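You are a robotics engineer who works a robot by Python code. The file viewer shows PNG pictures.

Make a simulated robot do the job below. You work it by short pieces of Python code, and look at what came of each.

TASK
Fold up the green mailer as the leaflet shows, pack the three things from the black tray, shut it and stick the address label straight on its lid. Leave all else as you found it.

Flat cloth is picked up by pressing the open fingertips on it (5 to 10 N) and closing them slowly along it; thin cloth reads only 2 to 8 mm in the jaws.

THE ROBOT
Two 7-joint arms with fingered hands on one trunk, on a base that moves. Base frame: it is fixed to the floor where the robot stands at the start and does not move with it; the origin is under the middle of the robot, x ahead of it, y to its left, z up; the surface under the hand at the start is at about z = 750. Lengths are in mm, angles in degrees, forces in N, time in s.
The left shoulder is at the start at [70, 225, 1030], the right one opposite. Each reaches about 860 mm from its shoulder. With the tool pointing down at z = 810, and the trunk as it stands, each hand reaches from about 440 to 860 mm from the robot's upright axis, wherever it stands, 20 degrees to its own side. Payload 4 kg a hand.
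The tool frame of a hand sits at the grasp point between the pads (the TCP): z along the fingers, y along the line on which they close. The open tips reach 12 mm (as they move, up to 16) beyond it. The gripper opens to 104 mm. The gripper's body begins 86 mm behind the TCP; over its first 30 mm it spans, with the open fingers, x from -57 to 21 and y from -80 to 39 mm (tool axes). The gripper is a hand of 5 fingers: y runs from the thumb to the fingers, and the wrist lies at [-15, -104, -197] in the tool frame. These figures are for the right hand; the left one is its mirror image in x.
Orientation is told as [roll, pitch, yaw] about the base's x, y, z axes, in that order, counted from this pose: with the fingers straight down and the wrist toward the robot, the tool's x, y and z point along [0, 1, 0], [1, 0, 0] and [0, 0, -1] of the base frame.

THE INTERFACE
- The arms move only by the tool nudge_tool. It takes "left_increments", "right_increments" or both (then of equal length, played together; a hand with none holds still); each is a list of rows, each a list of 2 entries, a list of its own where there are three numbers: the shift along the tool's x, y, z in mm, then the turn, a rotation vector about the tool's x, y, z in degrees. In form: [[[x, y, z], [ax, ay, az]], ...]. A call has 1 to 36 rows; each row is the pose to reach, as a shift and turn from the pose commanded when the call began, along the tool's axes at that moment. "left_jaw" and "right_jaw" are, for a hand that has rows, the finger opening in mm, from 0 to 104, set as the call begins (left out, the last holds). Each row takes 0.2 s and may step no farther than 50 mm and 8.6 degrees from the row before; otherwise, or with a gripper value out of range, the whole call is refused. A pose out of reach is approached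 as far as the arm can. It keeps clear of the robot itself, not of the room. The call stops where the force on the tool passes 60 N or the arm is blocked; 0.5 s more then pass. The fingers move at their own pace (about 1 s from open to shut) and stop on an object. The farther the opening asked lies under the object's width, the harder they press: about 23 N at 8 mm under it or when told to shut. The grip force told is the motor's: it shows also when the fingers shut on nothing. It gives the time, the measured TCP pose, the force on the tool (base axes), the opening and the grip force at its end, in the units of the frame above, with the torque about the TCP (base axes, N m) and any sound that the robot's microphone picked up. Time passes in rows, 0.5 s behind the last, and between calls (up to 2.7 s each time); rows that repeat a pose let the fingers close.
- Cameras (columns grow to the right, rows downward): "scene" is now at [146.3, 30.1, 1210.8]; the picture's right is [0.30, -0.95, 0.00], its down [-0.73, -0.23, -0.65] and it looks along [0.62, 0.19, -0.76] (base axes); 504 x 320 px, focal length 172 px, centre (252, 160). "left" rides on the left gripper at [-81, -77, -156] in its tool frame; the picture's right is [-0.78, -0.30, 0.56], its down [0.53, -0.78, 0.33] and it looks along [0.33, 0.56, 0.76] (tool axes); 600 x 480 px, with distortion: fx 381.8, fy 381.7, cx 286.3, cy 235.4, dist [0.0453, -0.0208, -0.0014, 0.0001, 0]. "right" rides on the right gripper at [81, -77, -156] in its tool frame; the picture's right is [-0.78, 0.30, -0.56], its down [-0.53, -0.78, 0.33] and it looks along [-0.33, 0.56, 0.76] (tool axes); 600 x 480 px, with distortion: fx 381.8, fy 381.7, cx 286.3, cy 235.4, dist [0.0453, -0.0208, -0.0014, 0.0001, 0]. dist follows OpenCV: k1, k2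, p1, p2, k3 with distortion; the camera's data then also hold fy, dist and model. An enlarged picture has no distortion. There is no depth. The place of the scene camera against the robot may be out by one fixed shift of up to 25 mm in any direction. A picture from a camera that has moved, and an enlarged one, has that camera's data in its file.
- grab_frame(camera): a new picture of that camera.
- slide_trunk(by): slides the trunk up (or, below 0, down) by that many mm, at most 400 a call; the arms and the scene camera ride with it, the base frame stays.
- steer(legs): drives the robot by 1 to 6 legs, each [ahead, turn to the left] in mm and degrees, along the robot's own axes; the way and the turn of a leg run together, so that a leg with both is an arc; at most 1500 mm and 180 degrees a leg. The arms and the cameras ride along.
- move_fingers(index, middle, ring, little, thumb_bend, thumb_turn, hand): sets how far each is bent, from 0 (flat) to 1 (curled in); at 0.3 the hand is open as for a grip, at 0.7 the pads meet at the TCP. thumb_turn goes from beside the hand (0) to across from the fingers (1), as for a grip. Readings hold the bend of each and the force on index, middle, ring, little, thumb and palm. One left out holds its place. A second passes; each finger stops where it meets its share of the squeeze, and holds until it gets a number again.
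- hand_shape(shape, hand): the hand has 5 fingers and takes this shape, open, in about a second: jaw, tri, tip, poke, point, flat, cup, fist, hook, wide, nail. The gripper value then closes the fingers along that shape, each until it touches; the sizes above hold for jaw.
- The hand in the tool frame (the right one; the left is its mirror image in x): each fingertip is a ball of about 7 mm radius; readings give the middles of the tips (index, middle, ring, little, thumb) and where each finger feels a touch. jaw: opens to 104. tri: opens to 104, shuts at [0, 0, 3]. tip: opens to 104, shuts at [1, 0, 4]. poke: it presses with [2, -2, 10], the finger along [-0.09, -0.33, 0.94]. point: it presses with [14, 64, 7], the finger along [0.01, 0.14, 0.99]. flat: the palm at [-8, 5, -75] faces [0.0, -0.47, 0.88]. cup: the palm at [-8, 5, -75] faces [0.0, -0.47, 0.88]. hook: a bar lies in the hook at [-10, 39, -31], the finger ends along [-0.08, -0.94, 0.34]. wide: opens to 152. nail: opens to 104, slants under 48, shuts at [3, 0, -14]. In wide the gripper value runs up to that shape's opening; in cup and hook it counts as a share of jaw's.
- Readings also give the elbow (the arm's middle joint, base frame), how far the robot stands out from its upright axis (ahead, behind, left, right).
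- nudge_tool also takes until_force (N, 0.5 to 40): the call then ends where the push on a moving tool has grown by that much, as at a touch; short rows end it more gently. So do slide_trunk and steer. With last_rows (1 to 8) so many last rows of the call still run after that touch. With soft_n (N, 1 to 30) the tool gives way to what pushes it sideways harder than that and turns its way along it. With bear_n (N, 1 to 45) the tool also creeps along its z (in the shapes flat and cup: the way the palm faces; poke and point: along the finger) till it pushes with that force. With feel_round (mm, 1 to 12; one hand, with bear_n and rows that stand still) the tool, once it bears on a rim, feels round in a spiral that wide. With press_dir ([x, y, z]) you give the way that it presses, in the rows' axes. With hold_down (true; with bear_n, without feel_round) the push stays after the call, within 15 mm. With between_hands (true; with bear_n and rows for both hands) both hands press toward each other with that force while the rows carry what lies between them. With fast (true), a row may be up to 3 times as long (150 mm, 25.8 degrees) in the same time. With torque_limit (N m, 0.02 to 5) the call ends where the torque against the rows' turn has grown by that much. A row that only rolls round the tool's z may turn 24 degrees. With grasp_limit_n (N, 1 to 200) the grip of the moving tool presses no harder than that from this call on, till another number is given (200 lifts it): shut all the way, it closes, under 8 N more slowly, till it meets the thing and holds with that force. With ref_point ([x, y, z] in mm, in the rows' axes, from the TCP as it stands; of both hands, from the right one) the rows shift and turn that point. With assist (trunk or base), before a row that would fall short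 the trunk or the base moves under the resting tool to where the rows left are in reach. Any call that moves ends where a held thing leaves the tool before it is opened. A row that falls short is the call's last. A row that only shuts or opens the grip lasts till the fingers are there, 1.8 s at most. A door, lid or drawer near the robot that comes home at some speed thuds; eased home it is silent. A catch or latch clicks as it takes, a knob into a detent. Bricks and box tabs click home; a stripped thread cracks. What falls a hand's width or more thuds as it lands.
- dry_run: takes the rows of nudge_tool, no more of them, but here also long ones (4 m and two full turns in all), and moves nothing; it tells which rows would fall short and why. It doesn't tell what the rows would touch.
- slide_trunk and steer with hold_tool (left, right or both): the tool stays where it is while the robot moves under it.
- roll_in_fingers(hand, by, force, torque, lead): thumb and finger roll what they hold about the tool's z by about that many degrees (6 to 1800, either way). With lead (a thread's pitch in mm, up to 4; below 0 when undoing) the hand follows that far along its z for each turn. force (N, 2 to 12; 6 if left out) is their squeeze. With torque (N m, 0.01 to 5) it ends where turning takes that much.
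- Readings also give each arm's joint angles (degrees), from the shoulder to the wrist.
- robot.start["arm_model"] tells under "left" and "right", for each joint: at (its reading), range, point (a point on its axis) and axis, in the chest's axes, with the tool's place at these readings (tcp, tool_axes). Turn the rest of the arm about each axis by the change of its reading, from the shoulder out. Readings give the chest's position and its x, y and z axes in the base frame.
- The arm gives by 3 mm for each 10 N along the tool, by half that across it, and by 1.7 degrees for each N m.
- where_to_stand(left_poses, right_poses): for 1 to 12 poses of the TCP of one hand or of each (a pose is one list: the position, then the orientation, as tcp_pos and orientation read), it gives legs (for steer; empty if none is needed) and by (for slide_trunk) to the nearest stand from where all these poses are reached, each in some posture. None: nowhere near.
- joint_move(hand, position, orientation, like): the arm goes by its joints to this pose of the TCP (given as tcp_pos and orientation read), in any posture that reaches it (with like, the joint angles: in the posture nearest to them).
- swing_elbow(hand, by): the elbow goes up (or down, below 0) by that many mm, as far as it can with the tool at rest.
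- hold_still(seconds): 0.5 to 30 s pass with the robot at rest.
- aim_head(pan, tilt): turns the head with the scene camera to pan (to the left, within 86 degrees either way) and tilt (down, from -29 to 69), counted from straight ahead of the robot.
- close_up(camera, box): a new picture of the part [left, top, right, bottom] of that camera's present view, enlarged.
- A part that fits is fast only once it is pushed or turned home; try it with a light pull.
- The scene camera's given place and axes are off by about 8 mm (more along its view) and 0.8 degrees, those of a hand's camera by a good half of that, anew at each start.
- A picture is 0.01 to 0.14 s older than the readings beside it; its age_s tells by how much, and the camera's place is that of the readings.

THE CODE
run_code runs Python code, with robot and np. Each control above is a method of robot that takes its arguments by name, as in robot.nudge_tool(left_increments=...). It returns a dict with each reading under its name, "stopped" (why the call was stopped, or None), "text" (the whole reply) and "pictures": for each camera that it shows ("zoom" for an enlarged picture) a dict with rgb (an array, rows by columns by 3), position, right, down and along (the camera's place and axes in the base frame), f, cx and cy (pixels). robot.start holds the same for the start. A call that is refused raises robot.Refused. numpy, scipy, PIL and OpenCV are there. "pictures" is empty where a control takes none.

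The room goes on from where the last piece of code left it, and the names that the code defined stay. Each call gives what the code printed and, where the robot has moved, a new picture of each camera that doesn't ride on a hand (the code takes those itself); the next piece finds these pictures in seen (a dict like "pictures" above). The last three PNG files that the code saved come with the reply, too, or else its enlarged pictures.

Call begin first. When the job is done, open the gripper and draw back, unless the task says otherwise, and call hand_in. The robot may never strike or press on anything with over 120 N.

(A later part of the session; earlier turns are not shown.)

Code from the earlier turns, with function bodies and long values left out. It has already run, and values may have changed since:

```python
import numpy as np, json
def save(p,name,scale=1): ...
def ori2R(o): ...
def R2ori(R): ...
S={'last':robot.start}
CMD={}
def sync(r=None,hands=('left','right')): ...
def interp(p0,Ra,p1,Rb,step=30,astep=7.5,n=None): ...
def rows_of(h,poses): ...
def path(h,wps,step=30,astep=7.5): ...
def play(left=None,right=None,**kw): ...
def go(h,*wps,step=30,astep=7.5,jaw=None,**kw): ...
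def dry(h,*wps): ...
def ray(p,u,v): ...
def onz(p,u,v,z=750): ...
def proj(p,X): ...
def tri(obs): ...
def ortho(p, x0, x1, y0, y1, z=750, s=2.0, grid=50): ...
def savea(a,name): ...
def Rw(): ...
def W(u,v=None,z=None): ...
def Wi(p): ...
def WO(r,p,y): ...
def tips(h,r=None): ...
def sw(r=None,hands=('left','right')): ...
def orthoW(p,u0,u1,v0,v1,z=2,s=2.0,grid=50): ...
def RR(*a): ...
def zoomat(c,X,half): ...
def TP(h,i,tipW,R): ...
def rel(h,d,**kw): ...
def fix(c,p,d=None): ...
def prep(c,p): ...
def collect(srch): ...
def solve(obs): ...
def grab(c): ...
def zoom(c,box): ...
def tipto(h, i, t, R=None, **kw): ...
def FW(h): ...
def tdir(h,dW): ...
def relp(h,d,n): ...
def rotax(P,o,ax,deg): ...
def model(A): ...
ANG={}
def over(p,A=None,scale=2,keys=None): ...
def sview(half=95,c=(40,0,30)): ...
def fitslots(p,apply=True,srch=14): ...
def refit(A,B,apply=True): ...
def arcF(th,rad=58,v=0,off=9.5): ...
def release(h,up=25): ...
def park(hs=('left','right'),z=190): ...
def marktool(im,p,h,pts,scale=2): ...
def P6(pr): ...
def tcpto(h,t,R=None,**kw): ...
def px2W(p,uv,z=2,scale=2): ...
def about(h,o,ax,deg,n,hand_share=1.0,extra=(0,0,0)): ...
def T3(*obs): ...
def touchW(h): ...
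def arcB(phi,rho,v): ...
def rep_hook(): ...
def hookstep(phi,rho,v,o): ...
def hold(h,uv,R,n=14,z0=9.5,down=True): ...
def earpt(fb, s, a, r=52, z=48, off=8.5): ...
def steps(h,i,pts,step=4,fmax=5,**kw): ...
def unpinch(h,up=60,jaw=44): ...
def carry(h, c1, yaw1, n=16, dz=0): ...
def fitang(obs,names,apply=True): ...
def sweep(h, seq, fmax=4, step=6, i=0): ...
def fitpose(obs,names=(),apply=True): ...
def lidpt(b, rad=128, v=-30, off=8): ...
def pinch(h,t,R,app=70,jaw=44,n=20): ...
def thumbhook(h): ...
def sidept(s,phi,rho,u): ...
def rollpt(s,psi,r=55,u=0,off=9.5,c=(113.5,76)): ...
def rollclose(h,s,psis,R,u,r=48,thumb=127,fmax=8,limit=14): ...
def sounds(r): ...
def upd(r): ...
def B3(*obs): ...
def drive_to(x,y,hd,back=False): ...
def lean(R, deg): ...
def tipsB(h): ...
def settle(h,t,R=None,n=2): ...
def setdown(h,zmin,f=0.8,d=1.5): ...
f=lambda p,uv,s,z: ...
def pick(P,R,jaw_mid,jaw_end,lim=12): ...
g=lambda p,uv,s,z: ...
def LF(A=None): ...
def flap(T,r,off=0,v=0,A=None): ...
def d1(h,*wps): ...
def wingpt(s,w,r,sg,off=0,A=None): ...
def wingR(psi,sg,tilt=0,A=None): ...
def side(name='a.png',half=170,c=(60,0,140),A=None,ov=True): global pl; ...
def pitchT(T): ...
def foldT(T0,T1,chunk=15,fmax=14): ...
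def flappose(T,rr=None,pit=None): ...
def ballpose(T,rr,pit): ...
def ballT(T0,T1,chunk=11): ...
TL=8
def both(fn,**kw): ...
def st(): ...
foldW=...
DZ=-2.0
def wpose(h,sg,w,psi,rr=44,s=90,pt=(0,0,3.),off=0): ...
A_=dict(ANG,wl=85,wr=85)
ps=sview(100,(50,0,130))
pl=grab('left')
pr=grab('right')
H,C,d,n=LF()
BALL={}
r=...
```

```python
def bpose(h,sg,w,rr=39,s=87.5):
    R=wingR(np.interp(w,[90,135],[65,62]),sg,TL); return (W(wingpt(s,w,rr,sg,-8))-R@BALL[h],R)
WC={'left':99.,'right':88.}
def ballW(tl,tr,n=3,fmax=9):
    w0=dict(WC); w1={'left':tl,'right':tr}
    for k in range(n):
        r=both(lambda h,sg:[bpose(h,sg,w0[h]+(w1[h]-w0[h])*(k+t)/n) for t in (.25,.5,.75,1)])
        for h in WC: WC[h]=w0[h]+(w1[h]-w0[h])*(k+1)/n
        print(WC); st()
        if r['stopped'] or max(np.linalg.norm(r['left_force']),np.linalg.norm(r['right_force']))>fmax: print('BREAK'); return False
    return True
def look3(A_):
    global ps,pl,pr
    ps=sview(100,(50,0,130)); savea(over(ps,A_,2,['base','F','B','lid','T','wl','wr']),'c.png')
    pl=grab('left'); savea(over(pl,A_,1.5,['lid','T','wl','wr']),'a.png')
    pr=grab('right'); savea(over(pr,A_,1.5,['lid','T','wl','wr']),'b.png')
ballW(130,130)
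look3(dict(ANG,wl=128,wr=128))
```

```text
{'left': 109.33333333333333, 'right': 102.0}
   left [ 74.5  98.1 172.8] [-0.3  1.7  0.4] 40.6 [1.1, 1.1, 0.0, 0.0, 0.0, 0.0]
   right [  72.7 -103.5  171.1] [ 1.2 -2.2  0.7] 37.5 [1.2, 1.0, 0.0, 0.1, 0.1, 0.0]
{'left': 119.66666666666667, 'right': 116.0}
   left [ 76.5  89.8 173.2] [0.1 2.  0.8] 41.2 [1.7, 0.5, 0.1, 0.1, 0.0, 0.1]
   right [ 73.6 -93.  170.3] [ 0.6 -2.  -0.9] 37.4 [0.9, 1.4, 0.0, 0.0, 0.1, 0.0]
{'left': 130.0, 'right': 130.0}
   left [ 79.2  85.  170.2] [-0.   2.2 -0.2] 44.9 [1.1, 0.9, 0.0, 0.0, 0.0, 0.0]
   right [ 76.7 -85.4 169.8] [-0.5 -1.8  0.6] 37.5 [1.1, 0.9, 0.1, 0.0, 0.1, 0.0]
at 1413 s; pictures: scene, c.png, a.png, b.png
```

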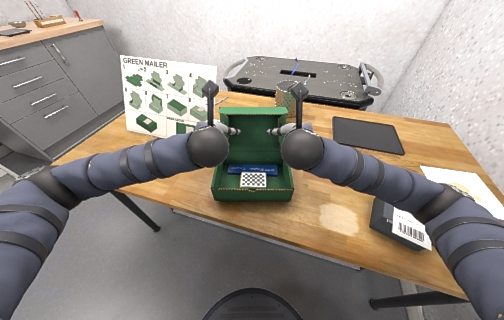

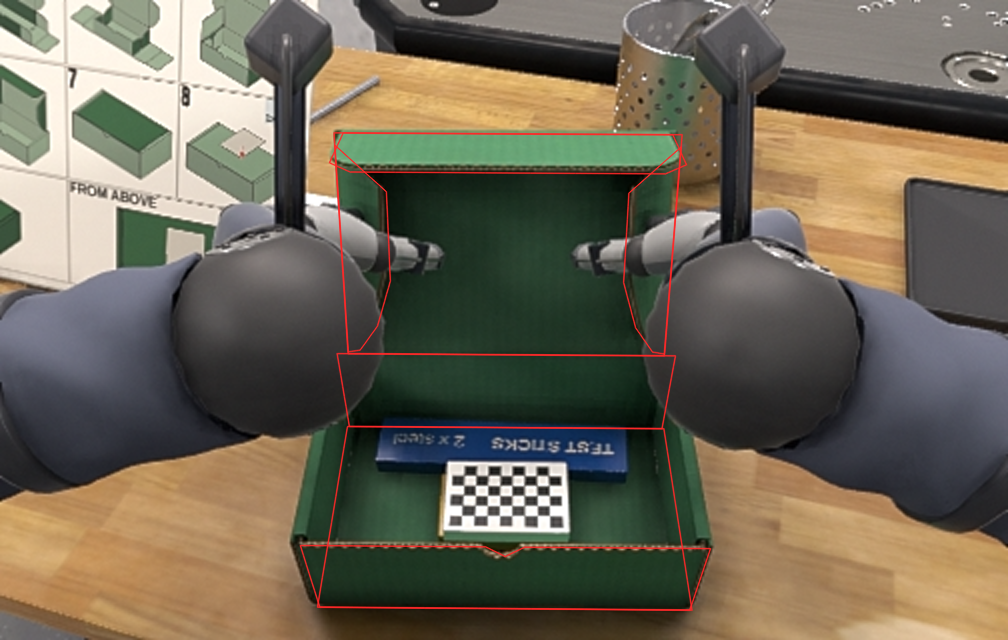

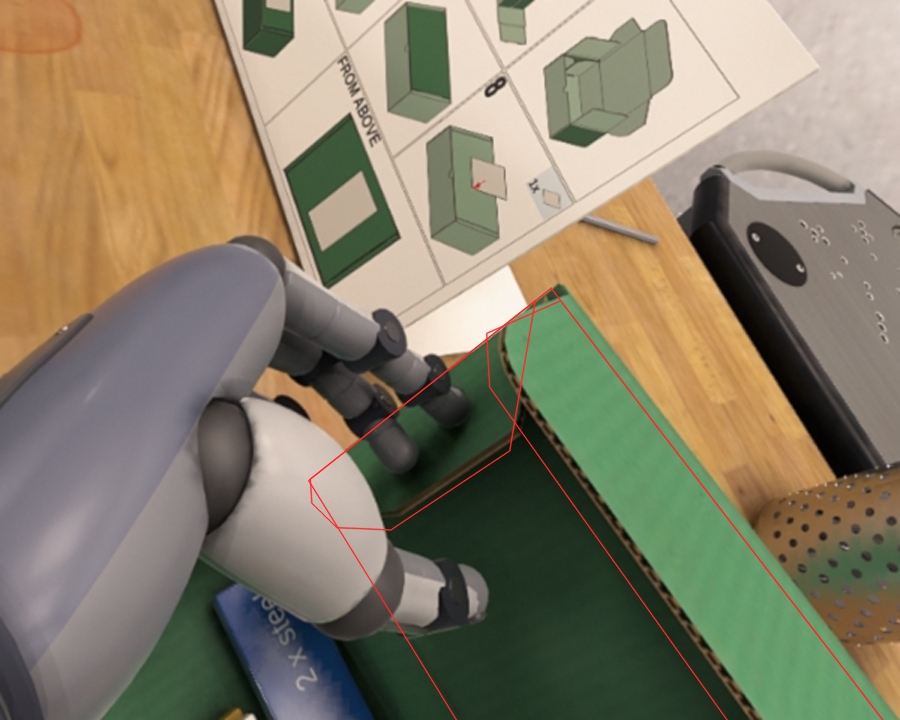

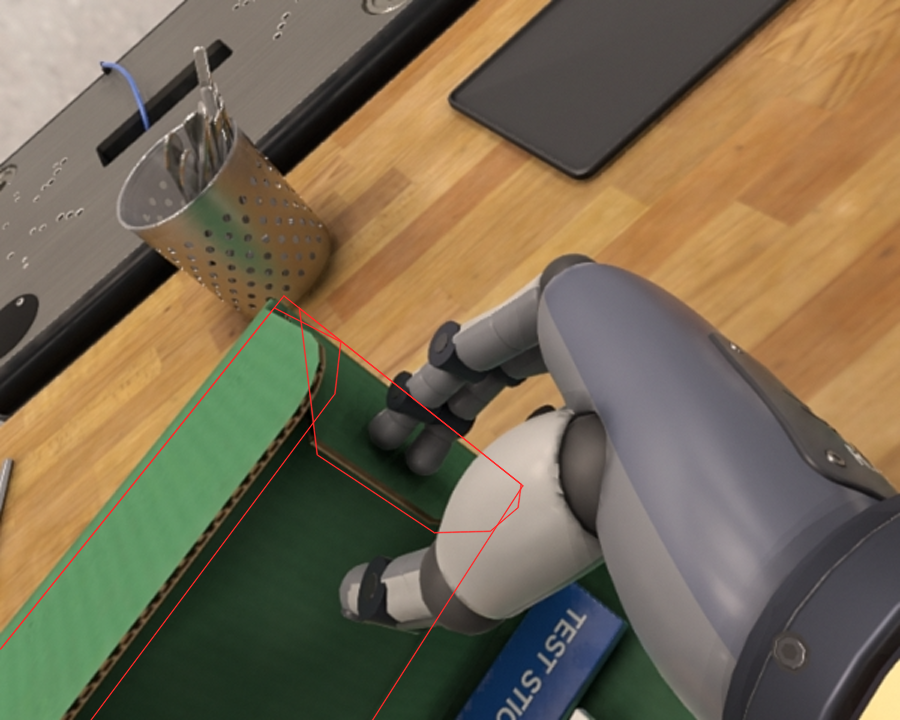

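```python
ballW(137,136,n=1)
r=upd(robot.hold_still(seconds=5)); st()
ballW(88,88,n=4)
H,C,d,n=LF()
r=both(lambda h,sg: relp(h,n*55+[0,sg*6,0],8))
r=both(lambda h,sg: path(h,[(W(wingpt(90,45,150,sg)),wingR(30,sg,TL))],step=15,astep=6))
st()
ANG.update(wl=99,wr=99,T=102)
look3(ANG)
```

```text
{'left': 137.0, 'right': 136.0}
   left [ 82.   79.2 168.8] [-0.4  1.5  0.4] 45.5 [0.9, 1.1, 0.0, 0.0, 0.0, 0.1]
   right [ 77.5 -80.7 168.5] [-0.6 -1.8  1.6] 36.8 [1.0, 0.9, 0.1, 0.0, 0.0, 0.1]
   left [ 82.1  79.3 168.6] [-1.1  1.4  0.2] 43.4 [0.9, 0.7, 0.0, 0.0, 0.1, 0.0]
   right [ 77.7 -80.6 168.3] [ 0.3 -2.1  0.6] 37.1 [1.3, 0.0, 0.0, 0.0, 0.0, 0.1]
{'left': 124.75, 'right': 124.0}
   left [ 79.5  87.6 170.9] [-1.   0.8  0.7] 43.2 [0.2, 0.7, 0.1, 0.1, 0.1, 0.0]
   right [ 75.4 -87.5 169.4] [-0.4 -1.2  0.4] 35.9 [0.8, 0.0, 0.1, 0.0, 0.1, 0.0]
{'left': 112.5, 'right': 112.0}
   left [ 75.3  94.  171.4] [ 0.2  0.7 -0.4] 43.2 [0.0, 0.7, 0.0, 0.0, 0.0, 0.1]
   right [ 72.2 -94.4 171.4] [-0.5 -0.6  0.2] 35.3 [0.2, 0.0, 0.0, 0.1, 0.1, 0.0]
{'left': 100.25, 'right': 100.0}
   left [ 76.1 104.7 173.2] [-1.   0.7 -0.1] 43.2 [0.0, 0.0, 0.1, 0.2, 0.0, 0.0]
   right [  72.9 -104.7  171.9] [ 0.3 -0.   0. ] 35.3 [0.1, 0.0, 0.1, 0.1, 0.0, 0.0]
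{'left': 88.0, 'right': 88.0}
   left [ 76.6 111.9 171.3] [-1.2 -0.1 -0.2] 44.6 [0.0, 0.0, 0.1, 0.0, 0.1, 0.0]
   right [  73.  -112.3  170.6] [ 0.6 -0.3  0.1] 36.5 [0.0, 0.0, 0.0, 0.1, 0.1, 0.0]
   left [ 22.3 214.3 197.9] [-0.1  1.  -0.8] 44.6 [0.1, 0.1, 0.1, 0.0, 0.1, 0.0]
   right [  21.4 -214.3  198.9] [-0.  -0.1 -0.9] 36.5 [0.1, 0.1, 0.1, 0.0, 0.0, 0.1]
at 1428 s; pictures: scene, c.png, a.png, b.png
```

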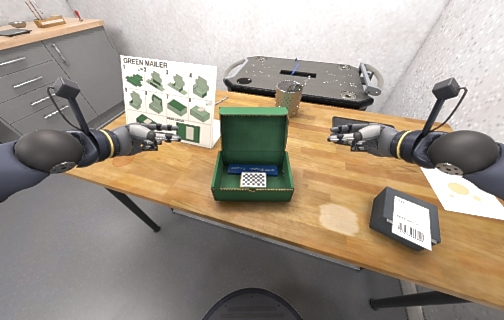

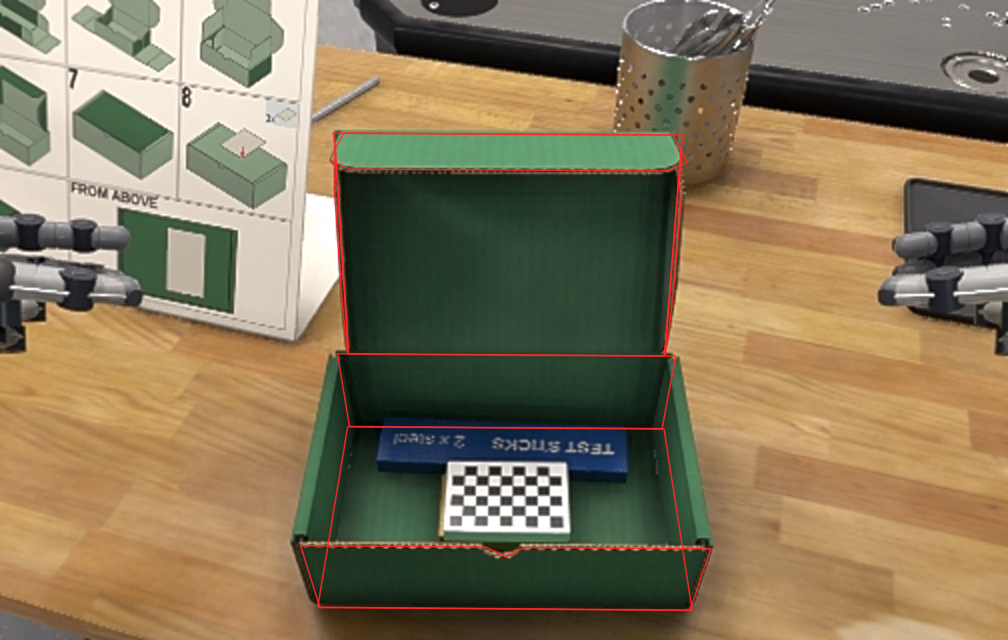

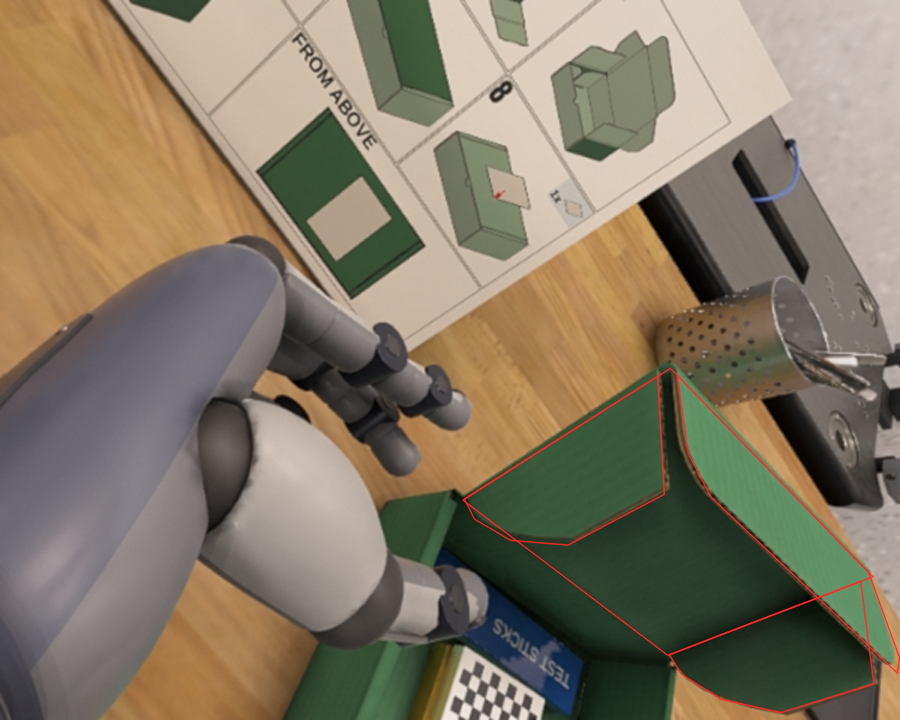

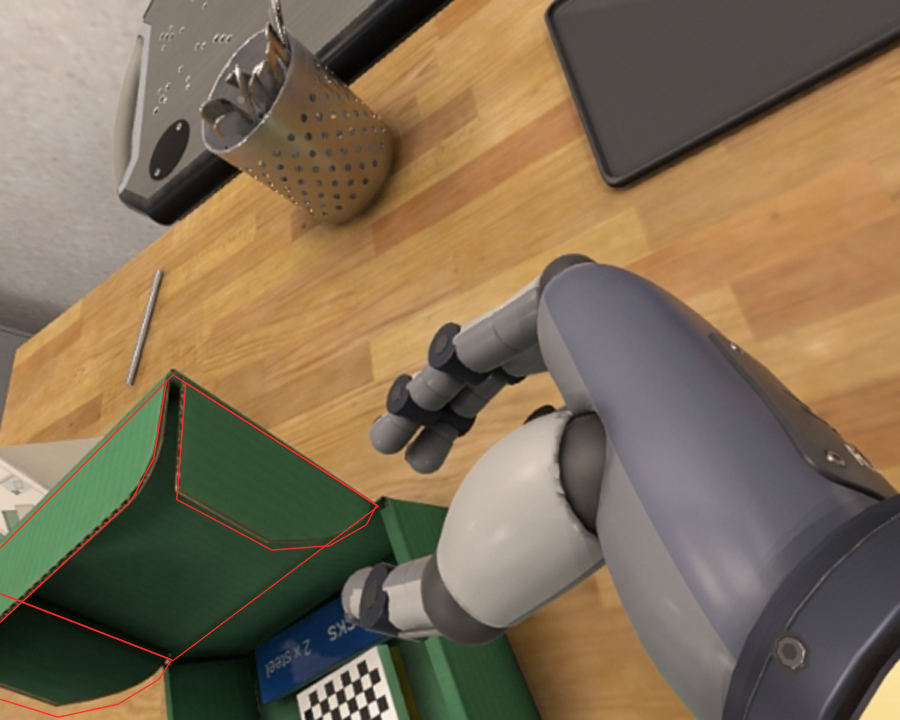

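```python
sync()
ANG.update(T=101,lid=-21.8)
wl_=[(W(20,300,170),RR(('y',-35),('z',-75)))]
wr_=[(W(-10,-120,250),RR(('y',-45),('z',15))),(W(flap(101,46)+[-50,0,14]),RR(('y',-68)))]
ok=d1('left',*wl_) and d1('right',*wr_,(W(flap(101,46)),RR(('y',-70))),(W(flap(70,46)),RR(('y',-28))),(W(flap(40,46)),RR(('y',3))))
if ok:
    r=go('left',*wl_,jaw=10)
    r=go('right',*wr_,jaw=44,step=20,astep=6); print(Wi(r['right_tcp_pos']),r['right_elbow'],r['right_joint angles'])
    side()
```

```text
left every row is in reach
right right hand would fall short: row 1 (row 1: joint 4 at its end (1 is at the shoulder); short by 24.0 mm and 20.0 degrees; another posture of the arm reaches the last pose; with assist the robot looks for a place from which the rows are in reach)
at 1428 s; pictures: scene
```

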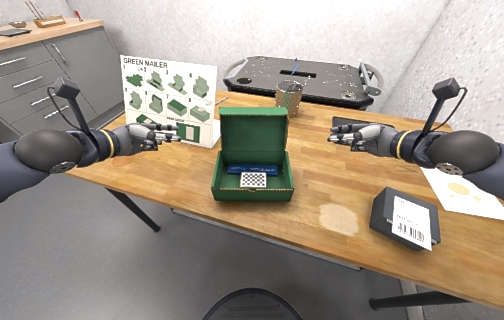

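```python
wr_=[(W(10,-200,260),RR(('y',-15),('z',35))),(W(0,-70,270),RR(('y',-15))),(W(20,0,250),RR(('y',-45))),(W(flap(101,46)+[-50,0,14]),RR(('y',-68)))]
ok=d1('right',*wr_,(W(flap(101,46)),RR(('y',-70))),(W(flap(70,46)),RR(('y',-28))),(W(flap(40,46)),RR(('y',3))))
if ok:
    r=go('left',*wl_,jaw=10)
    r=go('right',*wr_,jaw=44,step=20,astep=6); print(Wi(r['right_tcp_pos']),r['right_elbow'],r['right_joint angles'])
    side()
```

```text
right every row is in reach
[ 49.1   0.7 231.5] [559.3, 40.4, 1027.3] [85.2, 19.6, -106.1, 121.1, -25.6, -107.0, 99.0]
at 1439 s; pictures: scene, a.png
```

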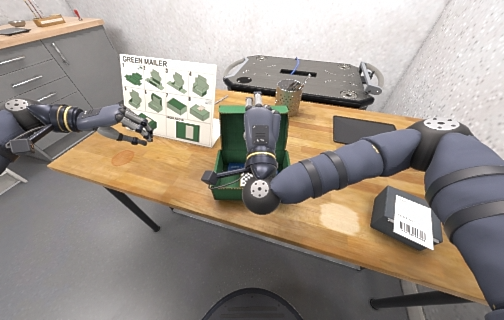

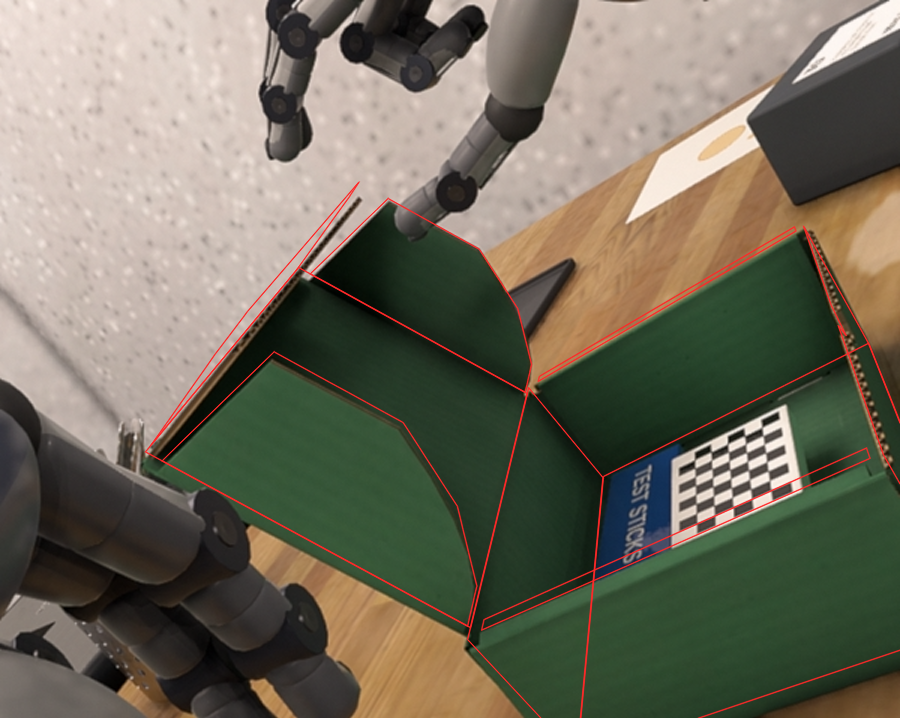

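```python
ANG.update(T=104,lid=-22.5)
seqT=[(35,8),(55,-10),(70,-28),(90,-54),(104,-72)]
RF=44
def flappose(T,rr=None,pit=None):
    R=RR(('y',pitchT(T) if pit is None else pit)); return (W(flap(T,rr or RF))-R@np.array([0,0,3.]),R)
r=go('right',flappose(104),step=5,until_force=3); print(Wi(r['right_tcp_pos']),r['right_finger forces'])
r=play(right=[CMD['right']]*3,right_jaw=14); r=play(right=[CMD['right']]*5,right_jaw=0,grasp_limit_n=20)
print(Wi(r['right_tcp_pos']),r['right_gripper_width'],r['right_finger forces'],FW('right'))
foldT(104,55,chunk=12.5,fmax=8)
side(A=dict(ANG,T=55))
ps=sview(100,(50,0,130)); savea(over(ps,dict(ANG,T=55),2,['base','F','B','lid','T','wl','wr']),'b.png')
```

```text
[ 98.2  -0.3 213.8] [0.1, 0.0, 0.0, 0.0, 0.0, 0.0]
[ 98.3  -0.5 215.6] 0.0 [9.8, 9.5, 0.0, 0.1, 18.6, 0.0] [ 0.9 -2.3 -0.1]
92 [102.    0.2 224.3] [ 0.5 -1.6  1. ] [0.05, -0.09, 0.0] 0.0 [10.3, 9.3, 0.0, 0.1, 18.7, 0.0]
80 [109.   -0.7 233. ] [ 0.8 -0.9  1.2] [0.05, -0.1, 0.0] 0.0 [9.9, 9.8, 0.0, 0.0, 18.6, 0.0]
67 [113.5   0.2 240.5] [ 1.1 -0.5  1.6] [0.06, -0.2, -0.04] 0.0 [9.6, 11.5, 0.0, 0.0, 19.6, 0.0]
55 [124.3   0.4 246.7] [-0.1  0.6  0.5] [0.02, -0.15, 0.01] 0.0 [11.0, 8.5, 0.0, 0.0, 18.5, 0.1]
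at 1450 s; pictures: scene, a.png, b.png
```

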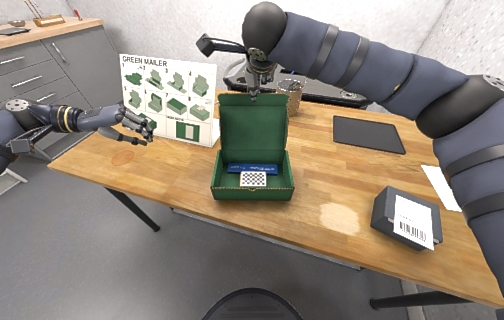

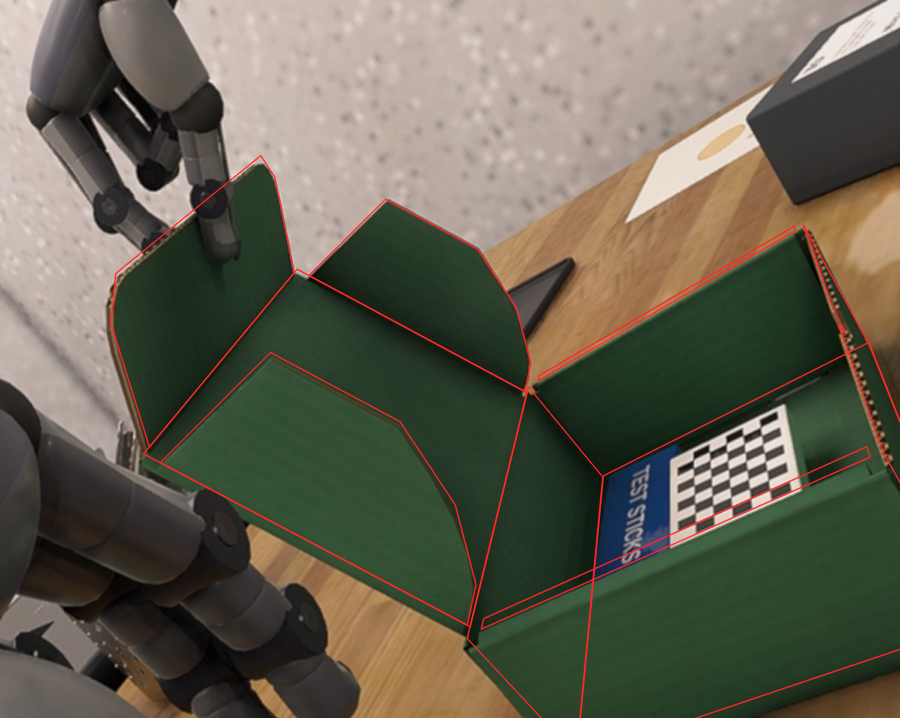

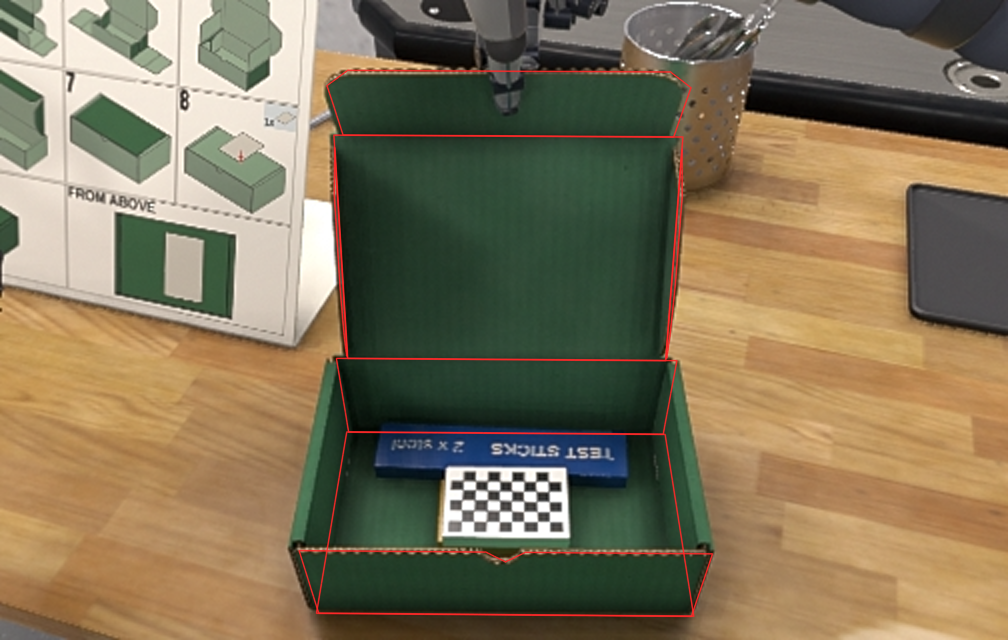

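```python
foldT(55,40,chunk=15,fmax=8)
r=upd(robot.hold_still(seconds=2))
seqT=[(40,4),(55,-22),(66,-38)]
foldT(40,66,chunk=13,fmax=8)
r=play(right=[CMD['right']]*4,right_jaw=44); print(r['right_finger forces'],FW('right'))
H,C,d,n=LF(); e=(flap(68,50)-flap(68,0))/50
r=rel('right',e*45,step=8)
side(A=dict(ANG,T=68))
ps=sview(100,(50,0,130)); savea(over(ps,dict(ANG,T=68),2,['base','F','B','lid','T','wl','wr']),'b.png')
```

```text
40 [135.6   0.3 249. ] [1.2 1.7 1. ] [0.0, -0.16, -0.04] 0.0 [10.8, 8.3, 0.0, 0.1, 18.4, 0.0]
53 [124.4   0.6 246. ] [0.4 0.2 1.3] [0.04, -0.08, -0.04] 0.0 [10.9, 8.6, 0.0, 0.0, 18.5, 0.0]
66 [114.    0.3 239.6] [ 0.6 -0.4  0.8] [0.04, -0.05, -0.04] 0.0 [11.5, 8.2, 0.0, 0.0, 18.4, 0.1]
[0.1, 0.0, 0.1, 0.0, 0.0, 0.0] [ 0.6 -0.2 -0.5]
at 1460 s; pictures: scene, a.png, b.png
```

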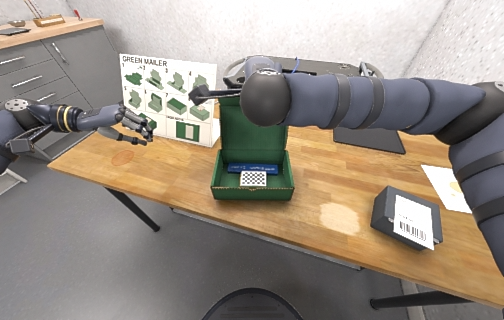

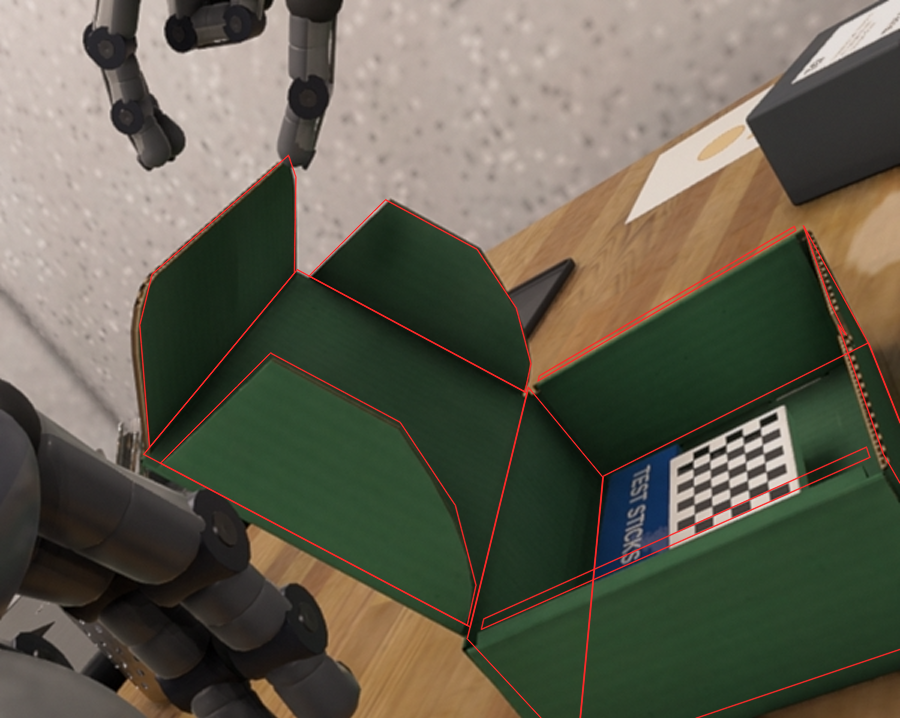

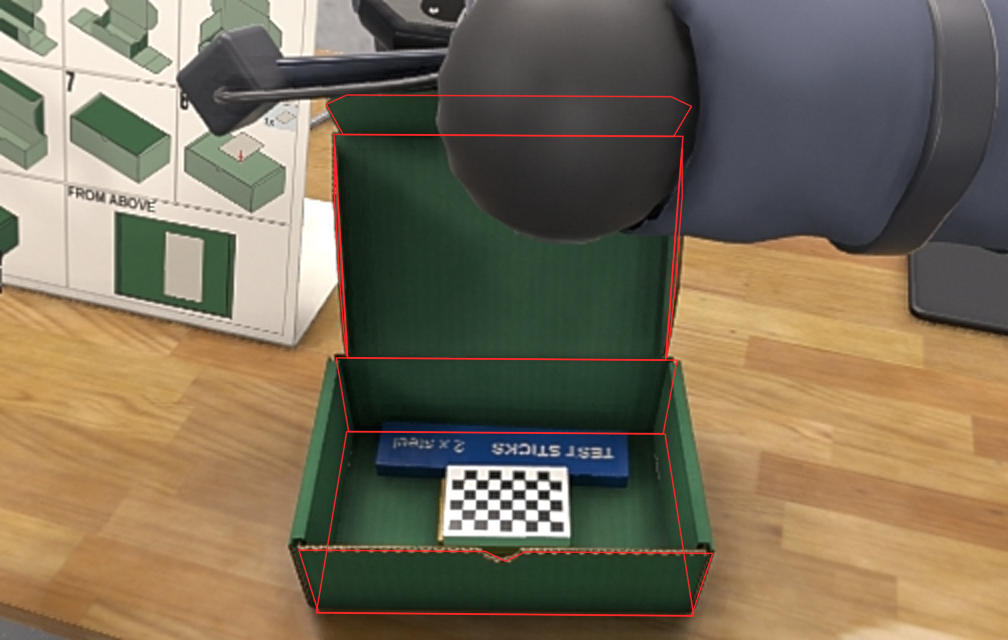

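```python
ANG.update(T=68)
r=go('right',(W(70,0,300),RR(('y',-15))))
upd(robot.hand_shape(shape='jaw',hand='right'))
r=upd(robot.move_fingers(index=0.48,middle=0.48,ring=0.48,little=0.48,thumb_bend=0.2,hand='right')); print(r['right_fingertips'])
upd(robot.hand_shape(shape='poke',hand='left')); r=play(left=[CMD['left']]*3); print(r['left_fingertips'])
PK=np.array(r['left_fingertips'][0]); FB=np.mean(r['right_fingertips'][:3],0); print(FB)
def Alid(th):  # th: lid angle from vertical, + forward
    B=float(np.interp(th,[-26,0],[85.8,90])); return dict(ANG,B=B,lid=th+90-B)
def closepose(th,off=9.5,s=None):
    H,C,d,n=LF(Alid(th)); s=s or np.interp(th,[-26,90],[134,124])
    R=RR(('y',float(np.interp(th,[-26,20,90],[-3,-12,-15]))),('z',float(np.interp(th,[-26,20,90],[0,0,25]))))
    return (W(H+d*s-n*off+[0,1,0])-R@FB,R)
RLs=RR(('y',-48),('z',-40))
wl_=[(W(-60,260,170),RR(('y',-35),('z',-60))),TP('left',PK,[-125,60,90],RLs),TP('left',PK,[-95,0,45],RLs)]
d1('left',*wl_,TP('left',PK,[-84,0,45],RLs),TP('left',PK,[-125,0,110],RLs),TP('left',PK,[-72,0,95],RLs))
d1('right',(closepose(-26,25)[0]+[0,0,50],closepose(-26)[1]),*[closepose(t) for t in (-26,0,20,40,60,75,90)])
print([np.round(Wi(closepose(t)[0])) for t in (-26,0,20,40,60,75,90)])
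```

```text
[[5.6, 52.3, 5.4], [-10.5, 35.3, 4.1], [-27.6, 36.5, 1.5], [-44.1, 46.3, -13.3], [-1.2, -66.8, -1.0]]
[[-1.8, 0.0, 3.4], [8.6, -4.7, -47.0], [24.4, -7.6, -55.2], [36.7, -8.0, -62.8], [-7.3, -3.8, -40.9]]
[-10.6  36.    3.2]
left left hand would fall short: row 2, 5 (row 2: joint 4 at its end (1 is at the shoulder); short by 52.0 mm and 6.0 degrees; another posture of the arm reaches the last pose; with assist the robot looks for a place from which the rows are in reach)
right every row is in reach
[array([110.,  12., 190.]), array([ 47.,  12., 203.]), array([  3.,  12., 194.]), array([-38.,   7., 172.]), array([-68.,   2., 139.]), array([-82.,  -1., 108.]), array([-87.,  -4.,  76.])]
at 1466 s; pictures: scene
```

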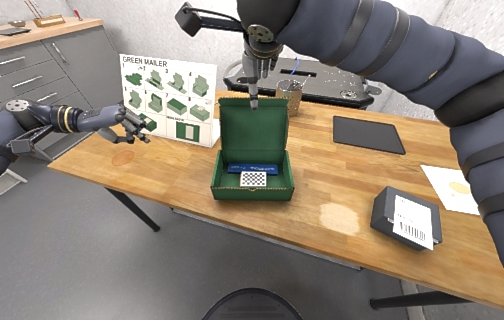

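```python
r=go('right',(W(70,0,340),RR(('y',-15))))
r=upd(robot.steer(legs=[[-70,0]])); sync(); print(r['stopped'],r['robot x, y, heading'],r['chest position'],r['right_fingertips'])
wl_=[(W(-80,260,170),RR(('y',-35),('z',-60))),TP('left',PK,[-120,60,90],RLs),TP('left',PK,[-95,0,45],RLs)]
okl=d1('left',*wl_,TP('left',PK,[-84,0,45],RLs),TP('left',PK,[-130,0,110],RLs),TP('left',PK,[-72,0,95],RLs))
okr=d1('right',(closepose(-26,25)[0]+[0,0,90],closepose(-26)[1]),*[closepose(t) for t in (-26,0,20,40,60,75,90)])
if okl:
    r=go('left',*wl_,step=20,astep=6); print(tips('left')[0],r['left_elbow'],r['left_joint angles'])
ps=sview(100,(50,0,130)); savea(over(ps,ANG,2,['base','F','B','lid','T','wl','wr']),'b.png')
pl=grab('left'); savea(over(pl,ANG,1.5,['F','lid','T','wl','wr']),'a.png')
```

```text
None [67.5, 294.8, 6.9] [70.3, 295.9, 1062.5] [[6.3, 36.1, 3.9], [-10.5, 35.3, 4.1], [-27.6, 36.5, 1.5], [-44.1, 46.3, -13.3], [-1.2, -66.8, -1.0]]
left every row is in reach
right every row is in reach
[-98.9  -1.1  45.2] [134.5, 670.5, 761.3] [5.0, 26.1, -36.0, 123.8, 11.2, -25.5, 13.4]
at 1472 s; pictures: scene, b.png, a.png
```

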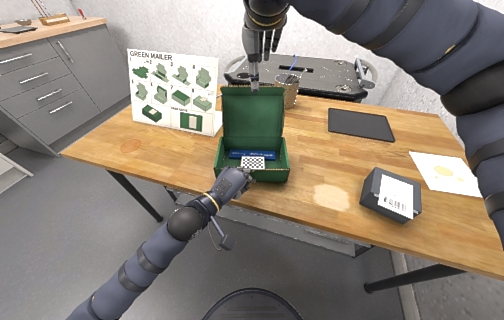

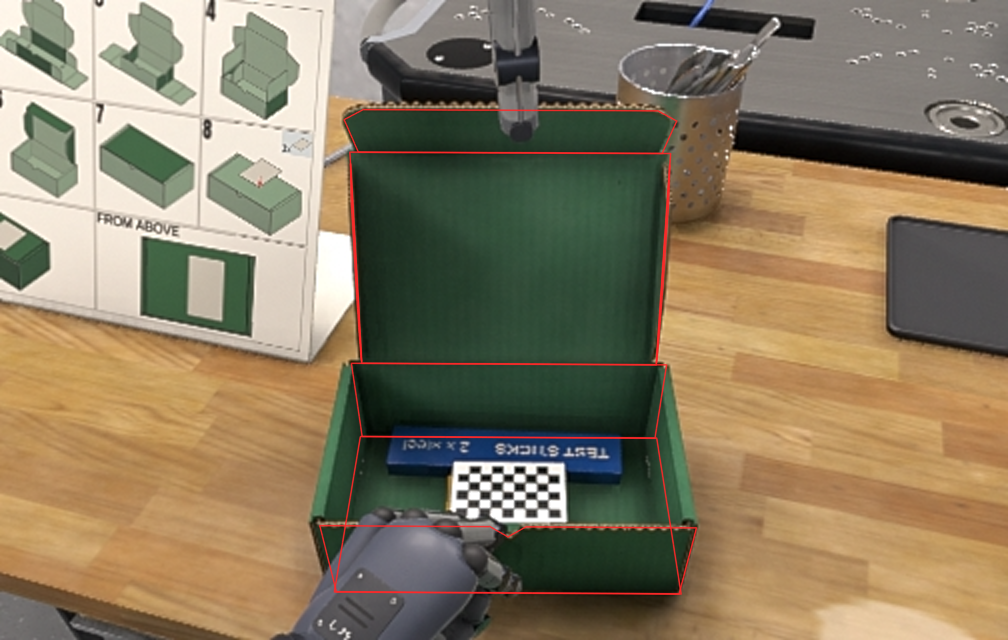

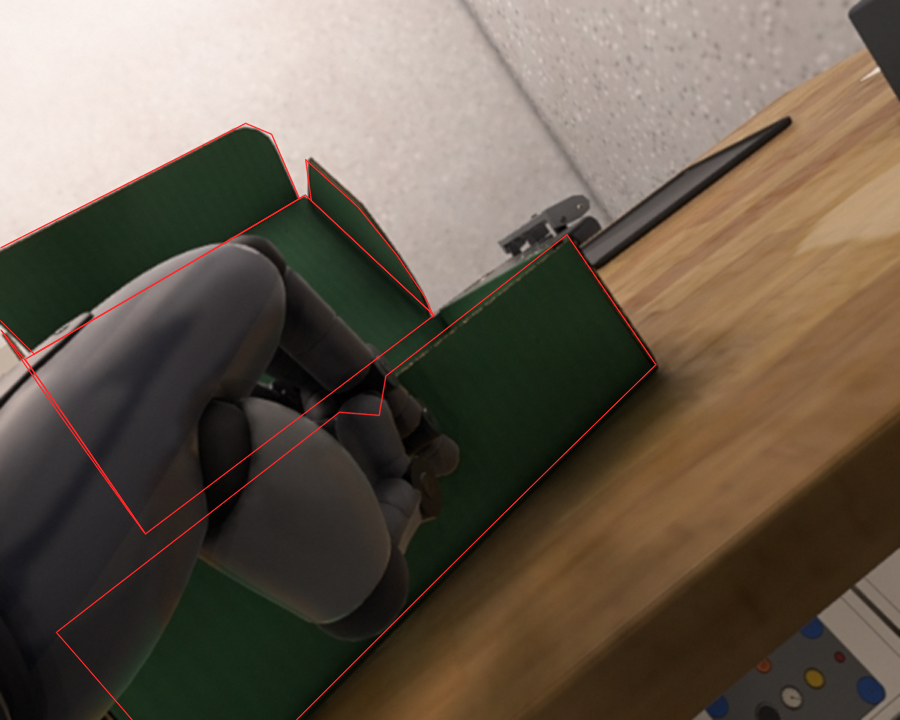

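```python
ANG.update(T=66)
r=rel('left',np.array([-85,0,45])-tips('left')[0],step=3); print(tips('left')[0],r['left_finger forces'])
P0=closepose(-26.5,24)
r=go('right',(P0[0]+[0,0,110],P0[1]),step=20)
r=go('right',P0,step=6,until_force=3); print(tips('right')[:3],r['right_finger forces'])
def closeTo(t0,t1,chunk=10,fmax=6,**kw):
    n=int(np.ceil(abs(t1-t0)/chunk)); ts=np.linspace(t0,t1,n+1)
    for a,b in zip(ts[:-1],ts[1:]):
        r=play(right=[closepose(t) for t in np.linspace(a,b,6)[1:]],**kw); S['th']=b
        print(round(b),tips('right')[1],FW('right'),r['right_finger forces'],'L',r['left_finger forces'][:5])
        if r['stopped'] or sum(r['right_finger forces'])>fmax: print('BREAK'); return False
    return True
if not r['stopped']:
    r=go('right',closepose(-26.5),step=4)
    closeTo(-26.5,15)
A_=Alid(S['th'])
ps=sview(100,(30,0,130)); savea(over(ps,A_,2,['base','F','B','lid','T','wl','wr']),'b.png')
pl=grab('left'); savea(over(pl,A_,1.5,['F','lid','T','wl','wr']),'a.png')
pr=grab('right'); savea(over(pr,A_,1.5,['F','lid','T','wl','wr']),'c.png')
```

```text
[-82.9   0.4  45.4] [0.1, 0.0, 0.1, 0.0, 0.0, 0.0]
[[158.3  18.4 183.1]
 [157.5   1.6 182.9]
 [158.6 -15.5 185.6]] [0.0, 0.0, 0.1, 0.0, 0.0, 0.1]
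-18 [124.    1.9 196.5] [ 0.5  0.2 -0.6] [0.7, 0.1, 0.0, 0.0, 0.0, 0.1] L [0.1, 0.0, 0.0, 0.0, 0.0]
-10 [105.3   1.9 203. ] [0.7 0.9 0.4] [0.2, 0.2, 0.3, 0.1, 0.0, 0.1] L [0.1, 0.0, 0.0, 0.0, 0.1]
-2 [ 86.1   0.8 204.6] [ 1.1  0.7 -0.1] [0.1, 0.3, 0.3, 0.0, 0.0, 0.1] L [0.1, 0.0, 0.0, 0.0, 0.0]
7 [ 65.5  -0.9 206.6] [ 1.4  0.5 -0.4] [0.6, 0.4, 0.1, 0.1, 0.0, 0.0] L [0.0, 0.1, 0.1, 0.1, 0.0]
15 [ 46.4   0.6 200.9] [ 1.  -1.3 -0.2] [0.4, 0.4, 0.0, 0.0, 0.1, 0.1] L [0.0, 0.0, 0.0, 0.1, 0.1]
at 1489 s; pictures: scene, b.png, a.png, c.png
```

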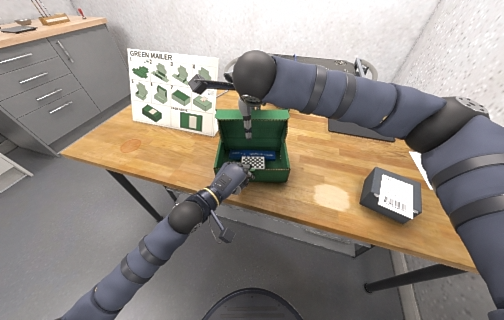

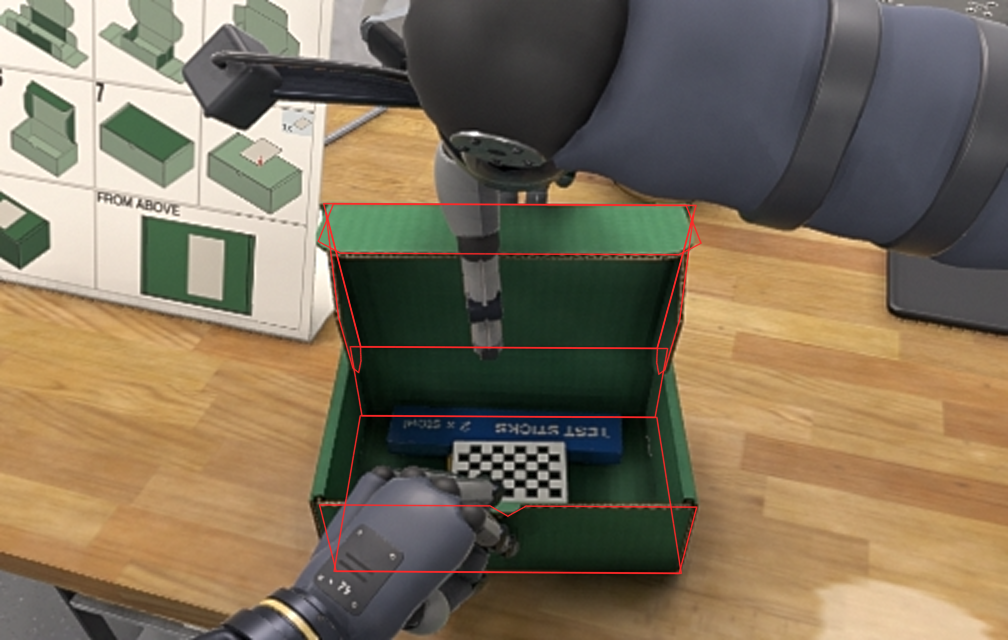

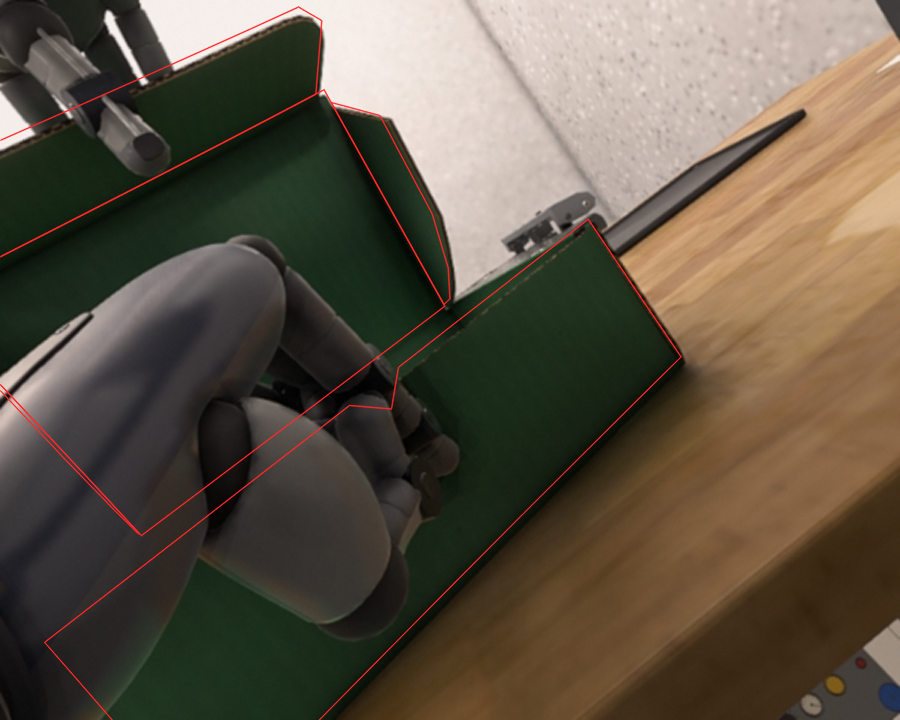

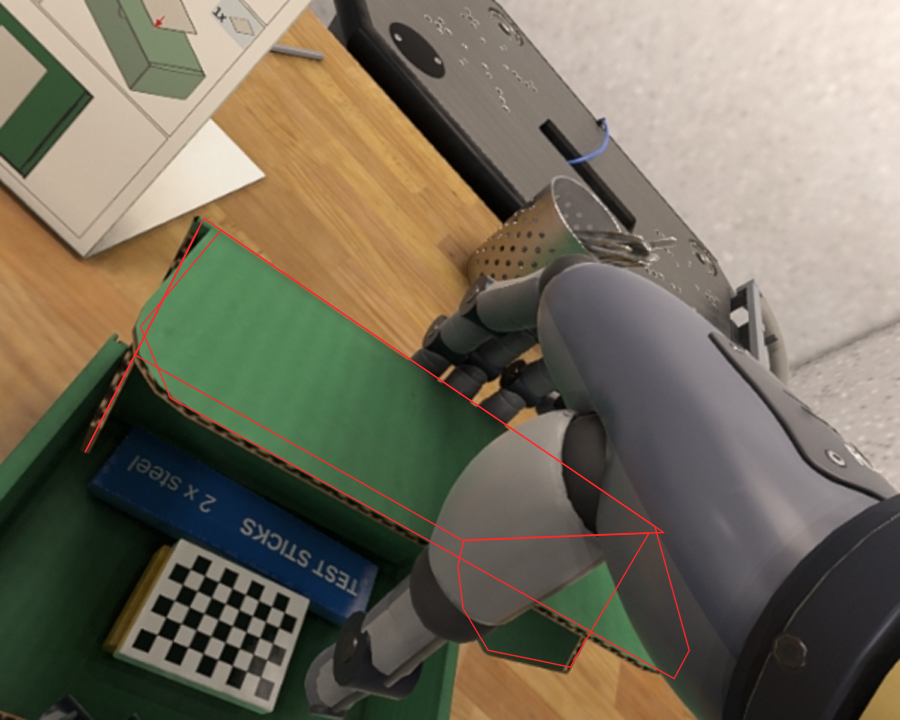

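```python
wl_=[TP('left',PK,[-115,30,70],RLs),TP('left',PK,[-110,170,110],RR(('y',-45),('z',-55))),(W(-40,240,130),RR(('y',-38),('z',-72)))]
if d1('left',*wl_): r=go('left',*wl_,step=20,astep=6); print(r['left_elbow'])
closeTo(15,60,chunk=7.5,fmax=3.5)
A_=Alid(S['th'])
ps=sview(90,(0,0,90)); savea(over(ps,A_,2,['base','F','lid','T']),'b.png')
pl=zoomat('left',W(0,0,80),200); savea(over(pl,A_,1.5,['F','lid','T']),'a.png')
pr=grab('right'); savea(over(pr,A_,1.5,['F','lid','T']),'c.png')
```

```text
left every row is in reach
[206.6, 843.2, 1057.4]
22 [ 31.2  -1.6 197.5] [1.3 0.2 0.5] [0.0, 0.9, 0.3, 0.0, 0.1, 0.0] L [0.0, 0.1, 0.0, 0.1, 0.1]
30 [ 15.   -2.  190.7] [1.9 0.2 1.4] [1.8, 0.0, 0.0, 0.1, 0.0, 0.0] L [0.1, 0.0, 0.0, 0.0, 0.0]
38 [ -2.4   1.7 180.2] [ 1.8 -0.2  1.3] [1.0, 1.3, 0.0, 0.1, 0.0, 0.0] L [0.0, 0.0, 0.0, 0.0, 0.1]
45 [-10.7  -1.1 169.1] [ 1.5 -0.6  1.8] [1.6, 0.0, 0.1, 0.0, 0.1, 0.0] L [0.0, 0.0, 0.1, 0.0, 0.0]
52 [-20.5   0.9 159.6] [0.6 0.5 0.3] [0.8, 1.0, 0.0, 0.0, 0.0, 0.1] L [0.1, 0.0, 0.0, 0.0, 0.1]
60 [-34.1   0.9 144.4] [ 0.7 -0.4  1.5] [1.8, 0.1, 0.1, 0.1, 0.0, 0.1] L [0.0, 0.0, 0.0, 0.1, 0.0]
at 1503 s; pictures: scene, b.png, a.png, c.png
```

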